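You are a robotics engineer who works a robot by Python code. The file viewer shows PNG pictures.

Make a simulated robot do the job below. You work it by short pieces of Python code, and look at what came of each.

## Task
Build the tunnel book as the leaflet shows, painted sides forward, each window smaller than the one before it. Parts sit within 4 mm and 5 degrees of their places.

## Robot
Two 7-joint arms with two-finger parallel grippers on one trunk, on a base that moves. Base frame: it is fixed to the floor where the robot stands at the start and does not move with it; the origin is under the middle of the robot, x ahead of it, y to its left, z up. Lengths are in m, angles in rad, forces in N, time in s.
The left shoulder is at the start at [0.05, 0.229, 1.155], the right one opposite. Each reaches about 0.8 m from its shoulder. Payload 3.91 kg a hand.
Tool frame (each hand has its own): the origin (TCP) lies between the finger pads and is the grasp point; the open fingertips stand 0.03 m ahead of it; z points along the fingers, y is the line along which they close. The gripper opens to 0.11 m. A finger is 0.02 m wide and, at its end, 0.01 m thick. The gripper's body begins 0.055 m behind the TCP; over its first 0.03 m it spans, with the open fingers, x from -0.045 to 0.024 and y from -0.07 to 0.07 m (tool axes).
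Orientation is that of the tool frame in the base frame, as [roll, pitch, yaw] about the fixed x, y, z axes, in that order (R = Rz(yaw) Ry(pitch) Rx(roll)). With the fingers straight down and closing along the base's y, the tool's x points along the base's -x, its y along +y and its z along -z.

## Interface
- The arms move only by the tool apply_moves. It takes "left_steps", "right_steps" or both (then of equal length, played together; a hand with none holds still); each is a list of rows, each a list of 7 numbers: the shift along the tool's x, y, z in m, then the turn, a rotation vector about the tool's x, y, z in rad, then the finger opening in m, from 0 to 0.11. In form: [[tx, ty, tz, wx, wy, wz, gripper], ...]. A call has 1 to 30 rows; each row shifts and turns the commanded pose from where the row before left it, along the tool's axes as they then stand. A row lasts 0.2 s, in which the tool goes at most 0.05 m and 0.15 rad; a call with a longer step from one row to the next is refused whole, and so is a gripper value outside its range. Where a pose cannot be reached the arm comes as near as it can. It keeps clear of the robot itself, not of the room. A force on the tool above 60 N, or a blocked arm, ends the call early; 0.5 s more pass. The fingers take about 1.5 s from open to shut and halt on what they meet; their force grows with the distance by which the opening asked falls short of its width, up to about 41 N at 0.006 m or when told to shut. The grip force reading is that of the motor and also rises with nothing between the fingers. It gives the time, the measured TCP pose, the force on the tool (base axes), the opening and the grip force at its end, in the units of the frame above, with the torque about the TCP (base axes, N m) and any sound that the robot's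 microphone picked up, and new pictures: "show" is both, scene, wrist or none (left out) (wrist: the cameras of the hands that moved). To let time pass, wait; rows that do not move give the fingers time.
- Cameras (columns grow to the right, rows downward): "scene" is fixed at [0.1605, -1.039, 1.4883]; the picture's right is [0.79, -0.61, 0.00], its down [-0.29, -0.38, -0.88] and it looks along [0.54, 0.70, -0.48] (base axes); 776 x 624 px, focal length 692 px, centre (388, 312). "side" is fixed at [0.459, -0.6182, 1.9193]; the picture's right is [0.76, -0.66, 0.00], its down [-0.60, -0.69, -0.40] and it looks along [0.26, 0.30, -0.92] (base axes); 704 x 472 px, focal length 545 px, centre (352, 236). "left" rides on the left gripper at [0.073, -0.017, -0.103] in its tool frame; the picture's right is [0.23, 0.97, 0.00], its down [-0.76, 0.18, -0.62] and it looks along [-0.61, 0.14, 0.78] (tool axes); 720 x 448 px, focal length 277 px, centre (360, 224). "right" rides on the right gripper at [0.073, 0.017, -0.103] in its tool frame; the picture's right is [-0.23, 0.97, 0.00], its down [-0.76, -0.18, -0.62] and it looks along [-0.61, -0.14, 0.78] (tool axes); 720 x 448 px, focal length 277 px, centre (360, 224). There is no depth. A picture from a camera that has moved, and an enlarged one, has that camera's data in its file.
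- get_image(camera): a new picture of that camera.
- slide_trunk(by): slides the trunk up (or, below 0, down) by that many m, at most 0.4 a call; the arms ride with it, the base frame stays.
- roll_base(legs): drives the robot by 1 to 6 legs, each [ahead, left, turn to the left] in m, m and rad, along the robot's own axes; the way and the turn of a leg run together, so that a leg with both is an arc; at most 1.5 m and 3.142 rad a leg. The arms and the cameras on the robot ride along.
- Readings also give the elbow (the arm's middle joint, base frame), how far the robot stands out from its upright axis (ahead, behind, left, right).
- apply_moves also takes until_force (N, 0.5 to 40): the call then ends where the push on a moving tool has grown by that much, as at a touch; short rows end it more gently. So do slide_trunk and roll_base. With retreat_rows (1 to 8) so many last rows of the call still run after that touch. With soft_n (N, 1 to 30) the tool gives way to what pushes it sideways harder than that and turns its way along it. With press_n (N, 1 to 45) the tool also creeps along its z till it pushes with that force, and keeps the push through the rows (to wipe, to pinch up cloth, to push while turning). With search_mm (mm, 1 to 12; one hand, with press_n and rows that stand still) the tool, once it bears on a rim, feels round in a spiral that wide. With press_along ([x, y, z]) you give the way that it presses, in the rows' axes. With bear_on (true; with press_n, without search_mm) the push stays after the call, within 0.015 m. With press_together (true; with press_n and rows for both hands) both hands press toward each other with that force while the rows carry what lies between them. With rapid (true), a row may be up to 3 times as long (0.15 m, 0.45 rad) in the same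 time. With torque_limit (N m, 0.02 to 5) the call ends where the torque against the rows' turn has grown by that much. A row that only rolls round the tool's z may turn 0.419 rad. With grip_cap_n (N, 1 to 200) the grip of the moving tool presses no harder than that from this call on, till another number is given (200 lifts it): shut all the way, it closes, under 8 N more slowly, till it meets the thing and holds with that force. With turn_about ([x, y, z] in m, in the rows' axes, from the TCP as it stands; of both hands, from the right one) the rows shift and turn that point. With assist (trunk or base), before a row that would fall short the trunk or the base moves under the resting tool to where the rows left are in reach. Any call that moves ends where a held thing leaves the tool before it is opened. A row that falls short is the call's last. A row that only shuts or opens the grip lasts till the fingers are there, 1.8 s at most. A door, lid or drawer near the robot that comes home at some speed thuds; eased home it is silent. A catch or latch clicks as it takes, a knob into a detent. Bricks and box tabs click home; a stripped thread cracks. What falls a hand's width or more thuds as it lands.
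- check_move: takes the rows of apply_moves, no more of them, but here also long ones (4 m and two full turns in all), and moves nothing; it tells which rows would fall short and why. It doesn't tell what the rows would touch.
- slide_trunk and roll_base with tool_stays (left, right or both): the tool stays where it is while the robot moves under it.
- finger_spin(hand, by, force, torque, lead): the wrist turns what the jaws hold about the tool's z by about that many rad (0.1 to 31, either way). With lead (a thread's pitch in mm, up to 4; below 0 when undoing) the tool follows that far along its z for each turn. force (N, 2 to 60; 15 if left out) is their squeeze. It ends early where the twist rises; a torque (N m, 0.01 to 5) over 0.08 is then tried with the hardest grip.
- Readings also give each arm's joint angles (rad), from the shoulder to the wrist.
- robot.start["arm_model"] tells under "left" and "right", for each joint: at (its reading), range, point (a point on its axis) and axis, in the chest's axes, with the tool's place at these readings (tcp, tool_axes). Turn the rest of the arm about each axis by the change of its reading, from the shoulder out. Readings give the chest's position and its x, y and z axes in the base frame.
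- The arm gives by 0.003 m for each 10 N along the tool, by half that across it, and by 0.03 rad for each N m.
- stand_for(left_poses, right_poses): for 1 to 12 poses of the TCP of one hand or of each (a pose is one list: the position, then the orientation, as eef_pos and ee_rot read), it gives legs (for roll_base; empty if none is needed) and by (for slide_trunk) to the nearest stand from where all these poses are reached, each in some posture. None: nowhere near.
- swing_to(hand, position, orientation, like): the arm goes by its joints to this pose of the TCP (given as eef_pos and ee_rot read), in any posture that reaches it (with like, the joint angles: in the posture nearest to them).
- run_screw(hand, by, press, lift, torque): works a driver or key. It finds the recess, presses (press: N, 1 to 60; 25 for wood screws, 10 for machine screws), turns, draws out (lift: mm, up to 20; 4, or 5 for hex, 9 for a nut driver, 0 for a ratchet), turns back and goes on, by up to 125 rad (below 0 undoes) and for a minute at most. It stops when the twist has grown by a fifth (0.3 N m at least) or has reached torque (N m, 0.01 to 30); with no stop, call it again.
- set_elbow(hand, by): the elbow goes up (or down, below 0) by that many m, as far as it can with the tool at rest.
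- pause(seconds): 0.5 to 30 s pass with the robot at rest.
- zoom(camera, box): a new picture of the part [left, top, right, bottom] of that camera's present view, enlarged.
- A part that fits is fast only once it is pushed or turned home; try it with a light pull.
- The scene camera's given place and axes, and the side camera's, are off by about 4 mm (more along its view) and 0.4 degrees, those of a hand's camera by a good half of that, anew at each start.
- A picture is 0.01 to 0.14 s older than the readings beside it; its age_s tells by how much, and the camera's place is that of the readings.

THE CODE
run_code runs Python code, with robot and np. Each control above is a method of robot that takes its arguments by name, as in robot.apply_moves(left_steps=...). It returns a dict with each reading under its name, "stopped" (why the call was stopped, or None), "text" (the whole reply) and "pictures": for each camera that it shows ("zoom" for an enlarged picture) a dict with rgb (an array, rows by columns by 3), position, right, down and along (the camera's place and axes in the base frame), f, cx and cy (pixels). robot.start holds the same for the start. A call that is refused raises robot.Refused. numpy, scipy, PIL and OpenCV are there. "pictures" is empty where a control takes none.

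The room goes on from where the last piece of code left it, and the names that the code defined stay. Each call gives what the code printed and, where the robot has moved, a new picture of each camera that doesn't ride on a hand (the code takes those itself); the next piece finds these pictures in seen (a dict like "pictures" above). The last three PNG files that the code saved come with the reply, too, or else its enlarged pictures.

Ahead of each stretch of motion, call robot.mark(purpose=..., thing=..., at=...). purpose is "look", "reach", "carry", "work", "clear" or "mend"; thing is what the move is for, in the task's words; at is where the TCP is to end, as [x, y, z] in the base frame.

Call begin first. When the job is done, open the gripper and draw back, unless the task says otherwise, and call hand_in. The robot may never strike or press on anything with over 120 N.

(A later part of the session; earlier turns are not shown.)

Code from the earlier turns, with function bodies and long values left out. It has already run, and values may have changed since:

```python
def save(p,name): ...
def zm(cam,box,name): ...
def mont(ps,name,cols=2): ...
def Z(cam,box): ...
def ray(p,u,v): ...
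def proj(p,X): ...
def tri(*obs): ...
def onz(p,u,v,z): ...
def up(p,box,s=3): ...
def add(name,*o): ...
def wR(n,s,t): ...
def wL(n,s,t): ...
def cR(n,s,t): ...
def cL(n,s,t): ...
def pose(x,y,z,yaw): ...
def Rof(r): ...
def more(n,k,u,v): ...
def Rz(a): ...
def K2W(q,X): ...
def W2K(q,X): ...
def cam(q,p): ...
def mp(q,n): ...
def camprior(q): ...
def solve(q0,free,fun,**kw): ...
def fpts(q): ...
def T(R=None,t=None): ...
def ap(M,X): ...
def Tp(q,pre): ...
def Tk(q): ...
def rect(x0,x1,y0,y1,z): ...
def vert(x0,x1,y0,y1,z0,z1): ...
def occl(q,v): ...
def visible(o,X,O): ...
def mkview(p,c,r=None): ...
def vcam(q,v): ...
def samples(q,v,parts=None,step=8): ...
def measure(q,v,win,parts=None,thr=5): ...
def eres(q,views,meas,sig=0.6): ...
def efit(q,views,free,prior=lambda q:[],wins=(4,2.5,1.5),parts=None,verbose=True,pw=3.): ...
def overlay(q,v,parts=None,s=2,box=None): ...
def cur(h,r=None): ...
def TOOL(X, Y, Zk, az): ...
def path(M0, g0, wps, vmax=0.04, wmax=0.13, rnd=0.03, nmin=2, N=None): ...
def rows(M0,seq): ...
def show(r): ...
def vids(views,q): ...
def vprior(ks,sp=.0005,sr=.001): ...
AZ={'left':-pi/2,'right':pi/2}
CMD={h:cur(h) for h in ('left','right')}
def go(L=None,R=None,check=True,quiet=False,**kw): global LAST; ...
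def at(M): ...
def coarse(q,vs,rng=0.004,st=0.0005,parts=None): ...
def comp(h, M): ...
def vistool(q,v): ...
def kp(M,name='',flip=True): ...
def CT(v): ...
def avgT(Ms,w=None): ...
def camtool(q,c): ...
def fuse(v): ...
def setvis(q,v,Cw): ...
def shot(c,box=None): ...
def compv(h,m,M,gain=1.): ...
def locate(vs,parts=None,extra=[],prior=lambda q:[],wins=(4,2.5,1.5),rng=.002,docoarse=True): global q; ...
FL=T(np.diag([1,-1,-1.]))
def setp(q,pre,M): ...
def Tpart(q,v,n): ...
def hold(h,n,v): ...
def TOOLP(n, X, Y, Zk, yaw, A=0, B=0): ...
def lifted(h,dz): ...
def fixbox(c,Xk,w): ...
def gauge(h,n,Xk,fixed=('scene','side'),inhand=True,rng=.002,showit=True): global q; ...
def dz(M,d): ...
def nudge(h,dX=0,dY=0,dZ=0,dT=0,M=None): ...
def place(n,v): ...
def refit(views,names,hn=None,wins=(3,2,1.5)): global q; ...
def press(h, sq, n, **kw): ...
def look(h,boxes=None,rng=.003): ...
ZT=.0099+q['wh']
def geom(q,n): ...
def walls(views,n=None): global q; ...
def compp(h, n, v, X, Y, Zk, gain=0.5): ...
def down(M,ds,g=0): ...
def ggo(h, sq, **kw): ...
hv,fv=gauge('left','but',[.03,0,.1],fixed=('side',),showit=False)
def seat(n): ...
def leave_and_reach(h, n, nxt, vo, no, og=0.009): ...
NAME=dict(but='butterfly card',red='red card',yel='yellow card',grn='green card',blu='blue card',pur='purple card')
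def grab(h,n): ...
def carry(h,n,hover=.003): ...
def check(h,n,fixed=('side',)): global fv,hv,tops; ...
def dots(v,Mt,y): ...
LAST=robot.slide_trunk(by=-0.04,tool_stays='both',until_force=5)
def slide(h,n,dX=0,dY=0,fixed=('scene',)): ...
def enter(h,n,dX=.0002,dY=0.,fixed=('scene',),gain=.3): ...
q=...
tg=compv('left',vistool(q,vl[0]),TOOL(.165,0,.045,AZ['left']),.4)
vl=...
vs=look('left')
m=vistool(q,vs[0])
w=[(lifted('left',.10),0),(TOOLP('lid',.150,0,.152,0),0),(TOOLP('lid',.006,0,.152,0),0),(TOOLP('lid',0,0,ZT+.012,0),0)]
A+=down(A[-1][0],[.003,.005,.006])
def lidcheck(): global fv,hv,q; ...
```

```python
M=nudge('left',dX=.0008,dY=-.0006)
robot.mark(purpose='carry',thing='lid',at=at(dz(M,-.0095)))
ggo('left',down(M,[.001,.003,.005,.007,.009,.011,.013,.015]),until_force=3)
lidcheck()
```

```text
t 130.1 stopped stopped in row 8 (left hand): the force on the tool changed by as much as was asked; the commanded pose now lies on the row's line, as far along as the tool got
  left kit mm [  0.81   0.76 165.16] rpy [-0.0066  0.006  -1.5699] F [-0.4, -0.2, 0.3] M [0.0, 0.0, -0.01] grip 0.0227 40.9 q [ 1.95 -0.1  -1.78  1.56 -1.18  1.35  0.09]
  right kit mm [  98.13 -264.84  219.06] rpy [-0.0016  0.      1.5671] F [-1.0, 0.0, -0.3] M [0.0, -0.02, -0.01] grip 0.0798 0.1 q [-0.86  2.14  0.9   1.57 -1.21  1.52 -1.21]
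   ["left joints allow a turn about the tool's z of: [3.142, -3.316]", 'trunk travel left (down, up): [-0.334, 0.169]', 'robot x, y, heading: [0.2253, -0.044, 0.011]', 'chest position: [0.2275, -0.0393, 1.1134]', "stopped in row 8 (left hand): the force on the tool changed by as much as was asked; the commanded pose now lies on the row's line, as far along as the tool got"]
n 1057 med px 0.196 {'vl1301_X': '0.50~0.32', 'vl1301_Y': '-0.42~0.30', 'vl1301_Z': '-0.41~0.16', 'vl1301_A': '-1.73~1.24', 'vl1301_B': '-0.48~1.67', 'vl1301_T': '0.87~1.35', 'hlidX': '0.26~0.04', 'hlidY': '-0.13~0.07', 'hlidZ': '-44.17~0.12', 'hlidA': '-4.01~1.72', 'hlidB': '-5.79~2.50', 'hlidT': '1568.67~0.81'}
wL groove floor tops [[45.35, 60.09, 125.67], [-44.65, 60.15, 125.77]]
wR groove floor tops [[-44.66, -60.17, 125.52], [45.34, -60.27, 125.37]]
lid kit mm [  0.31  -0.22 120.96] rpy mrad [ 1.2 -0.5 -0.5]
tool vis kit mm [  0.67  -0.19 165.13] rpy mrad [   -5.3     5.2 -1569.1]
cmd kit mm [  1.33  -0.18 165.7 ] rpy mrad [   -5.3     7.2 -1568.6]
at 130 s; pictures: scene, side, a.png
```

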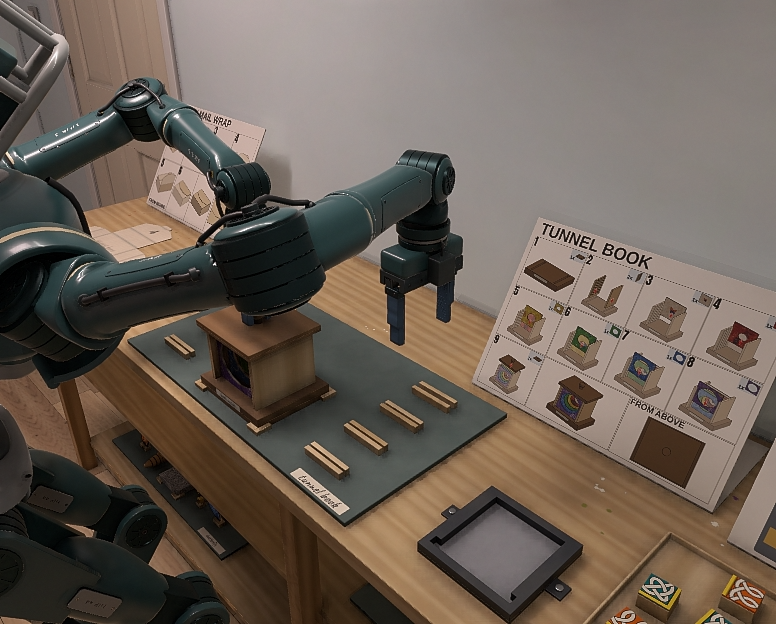

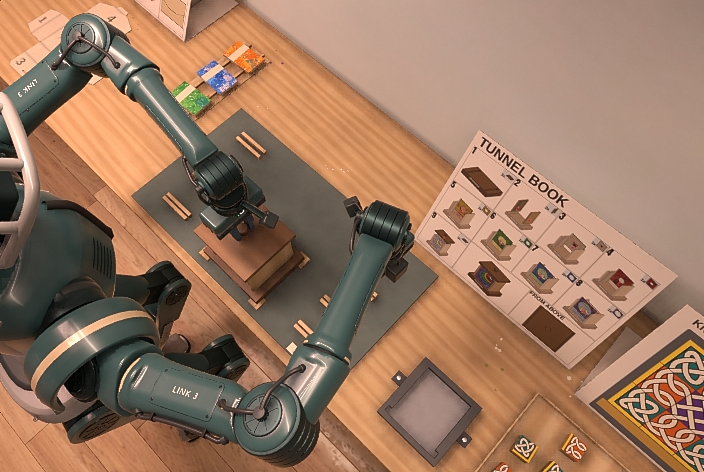

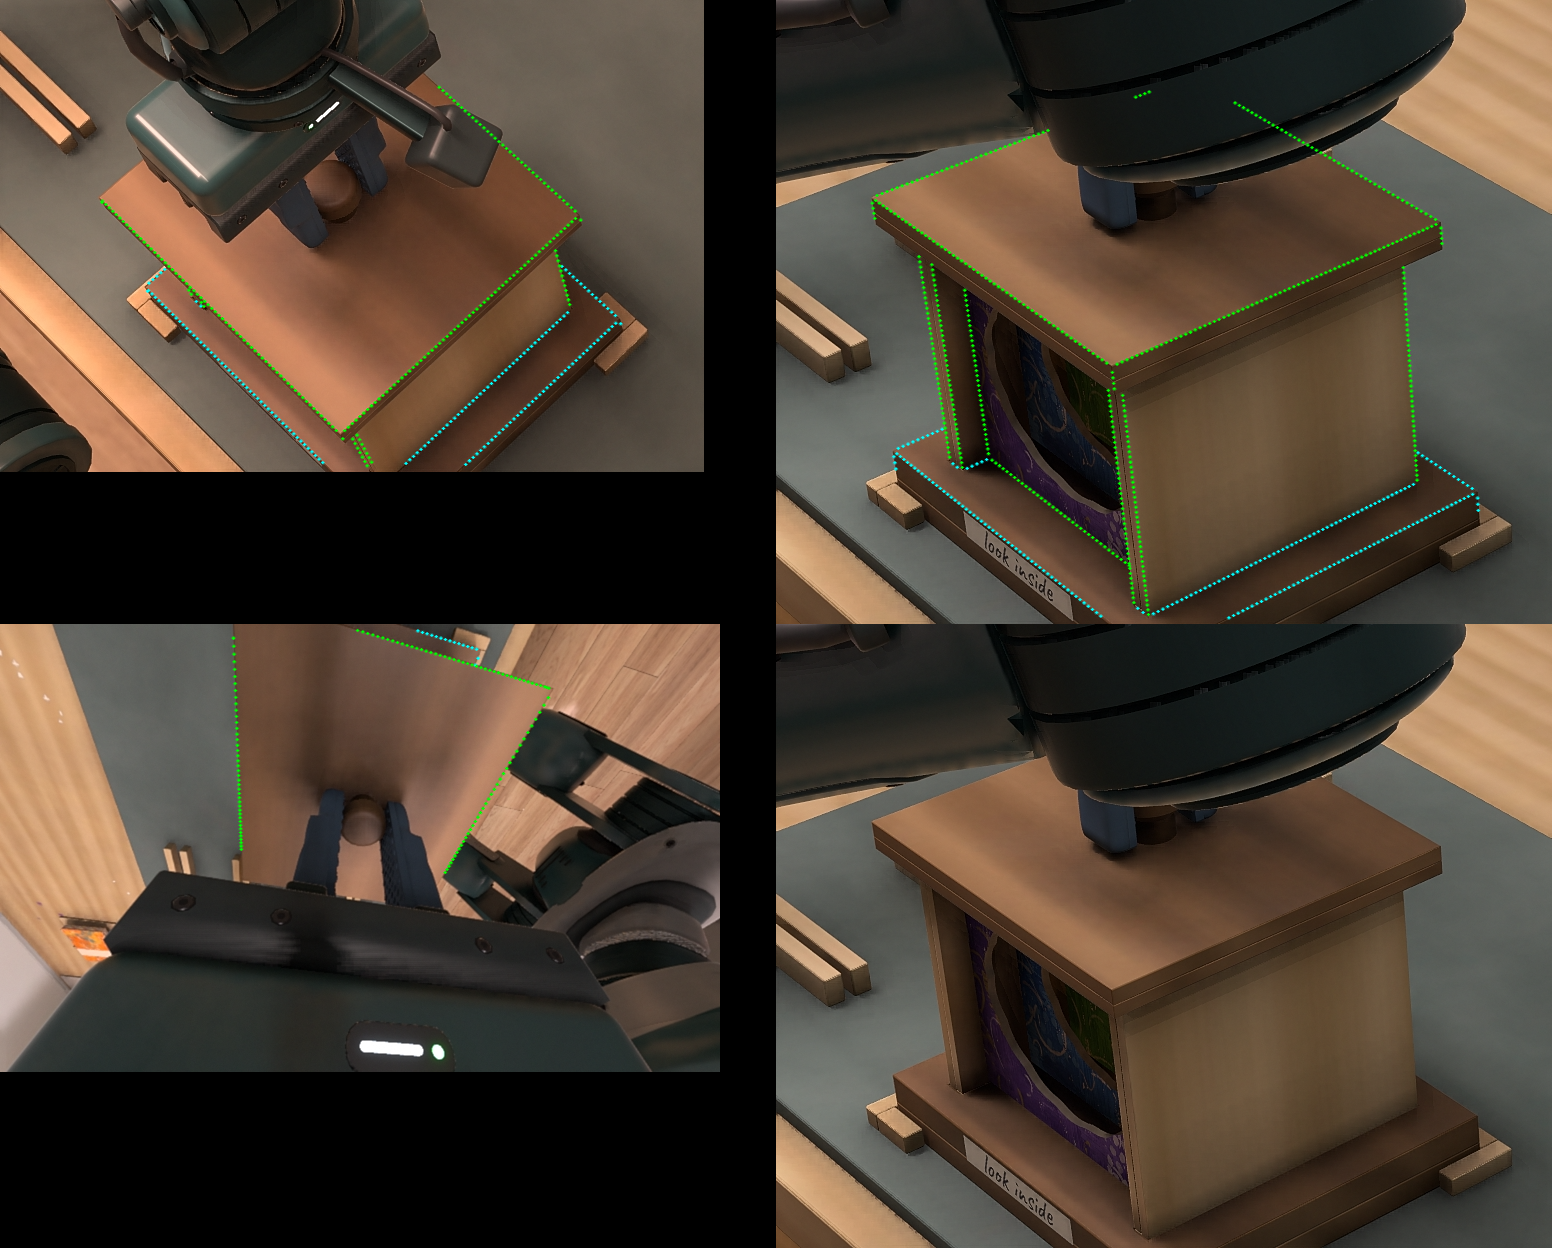

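```python
place('lid',hv[0])
end=TOOL(-.02,.21,.26,AZ['left'])
robot.mark(purpose='clear',thing='lid',at=at(end))
go(L=[(CMD['left'],.045)],quiet=True)
go(L=path(CMD['left'],.045,[(dz(CMD['left'],.055),.05),(end,.11)],vmax=.035,rnd=.02))
sv=shot('side',fixbox('side',[0,0,.075],160)); sc=shot('scene',fixbox('scene',[0,0,.08],170))
q0=dict(q); hk=['lid_in'+s for s in 'XYZABT']+['baseX','baseY','baseT']+['pur_in'+s for s in 'XZ']
q=efit(q,[sv,sc],hk,lambda q:[(q[k]-q0[k])/(.002 if k[-1] in 'XYZ' else .02) for k in hk],wins=(4,2.5,1.5))
walls([sv,sc]); kp(Tpart(q,sv,'lid'),'lid',flip=False)
mont([sv,sc],'a.png')
```

```text
t 133.3 stopped None
  left kit mm [-22.31 211.75 260.56] rpy [-0.0016 -0.004  -1.5699] F [0.9, -0.6, -0.2] M [-0.02, 0.01, 0.01] grip 0.1078 0.1 q [ 2.14  0.62 -1.64  2.14 -1.04  1.54  0.01]
  right kit mm [  98.13 -264.84  219.26] rpy [-0.0016  0.      1.5671] F [1.3, -0.6, -0.6] M [0.03, 0.0, 0.02] grip 0.0798 0.1 q [-0.86  2.14  0.9   1.57 -1.21  1.52 -1.21]
   ["left joints allow a turn about the tool's z of: [3.142, -3.665]", 'trunk travel left (down, up): [-0.334, 0.169]', 'robot x, y, heading: [0.2253, -0.044, 0.011]', 'chest position: [0.2274, -0.0395, 1.1146]']
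n 694 med px 0.252 {'lid_inX': '0.13~0.12', 'lid_inY': '-0.21~0.16', 'lid_inZ': '121.03~0.16', 'lid_inA': '-0.17~1.42', 'lid_inB': '0.45~1.94', 'lid_inT': '-0.41~1.79', 'baseX': '0.07~0.12', 'baseY': '0.08~0.12', 'baseT': '1.80~1.95', 'pur_inX': '-44.51~1.15', 'pur_inZ': '22.07~1.64'}
wL groove floor tops [[45.35, 60.1, 125.67], [-44.65, 60.17, 125.77]]
wR groove floor tops [[-44.63, -60.11, 125.52], [45.37, -60.21, 125.37]]
lid kit mm [  0.13  -0.21 121.03] rpy mrad [-0.2  0.5 -0.4]
at 133 s; pictures: scene, side, a.png
```

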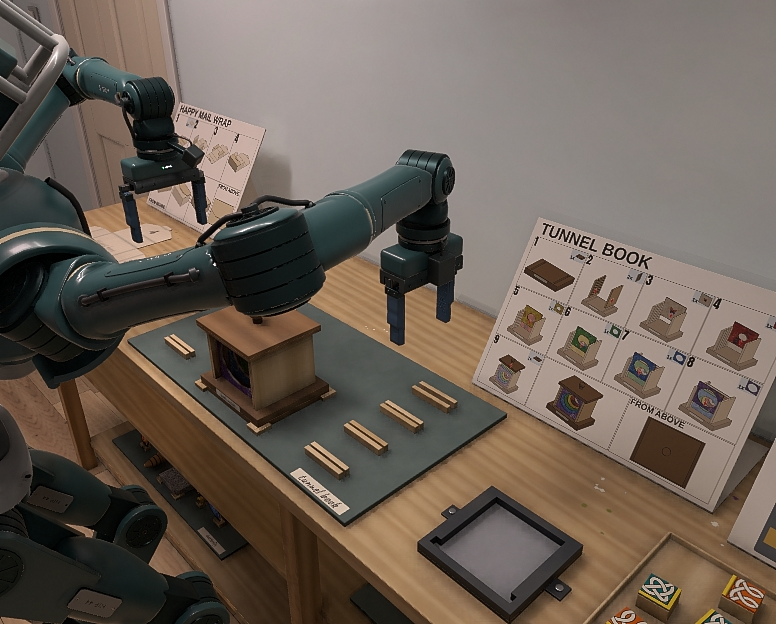

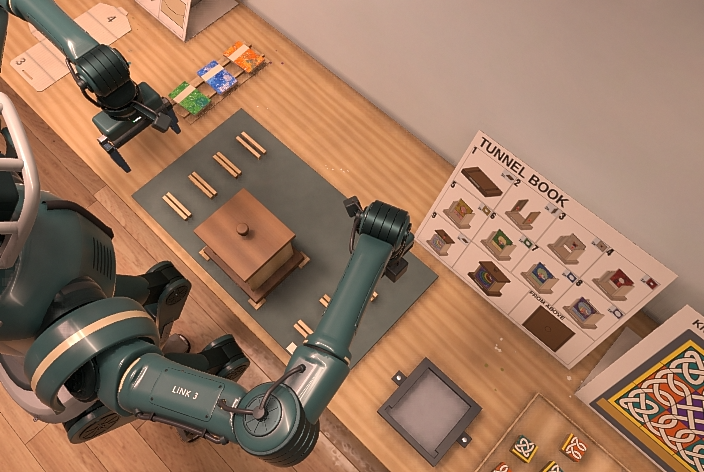

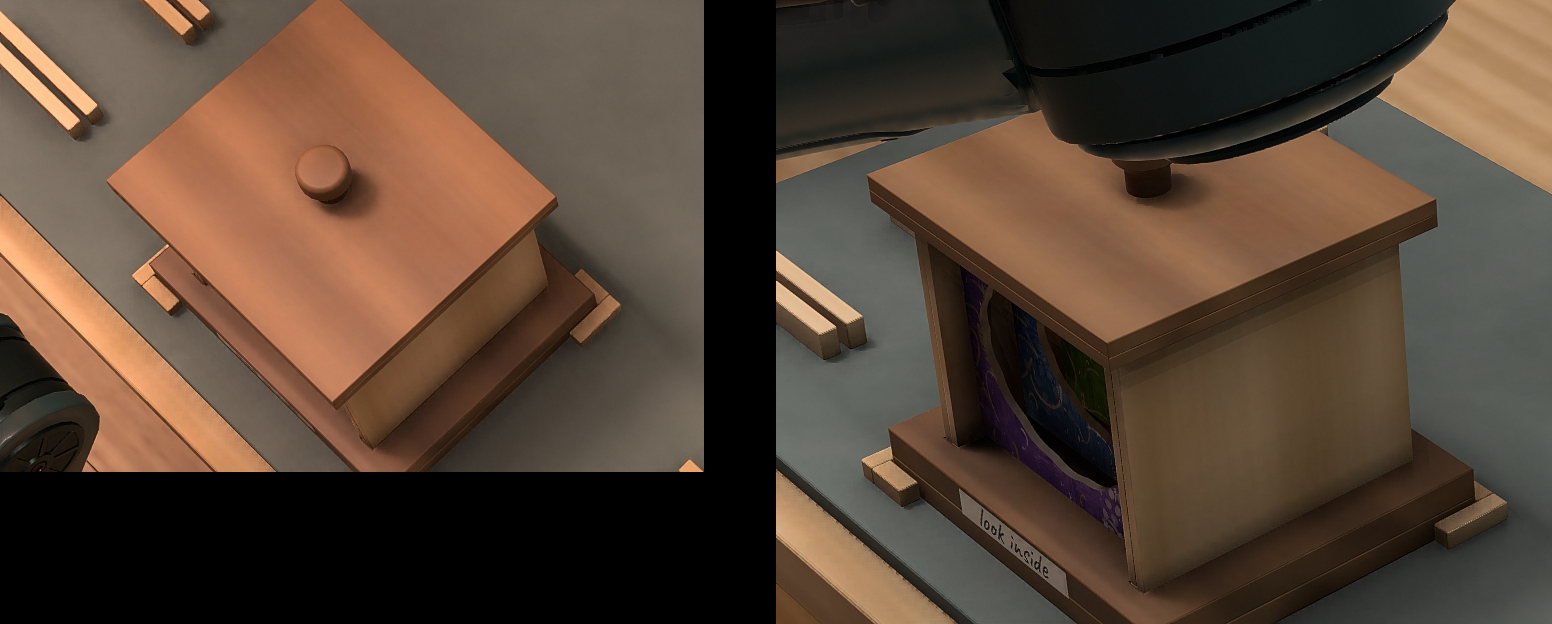

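Request:
hand_in()

```text
Handed in.
```

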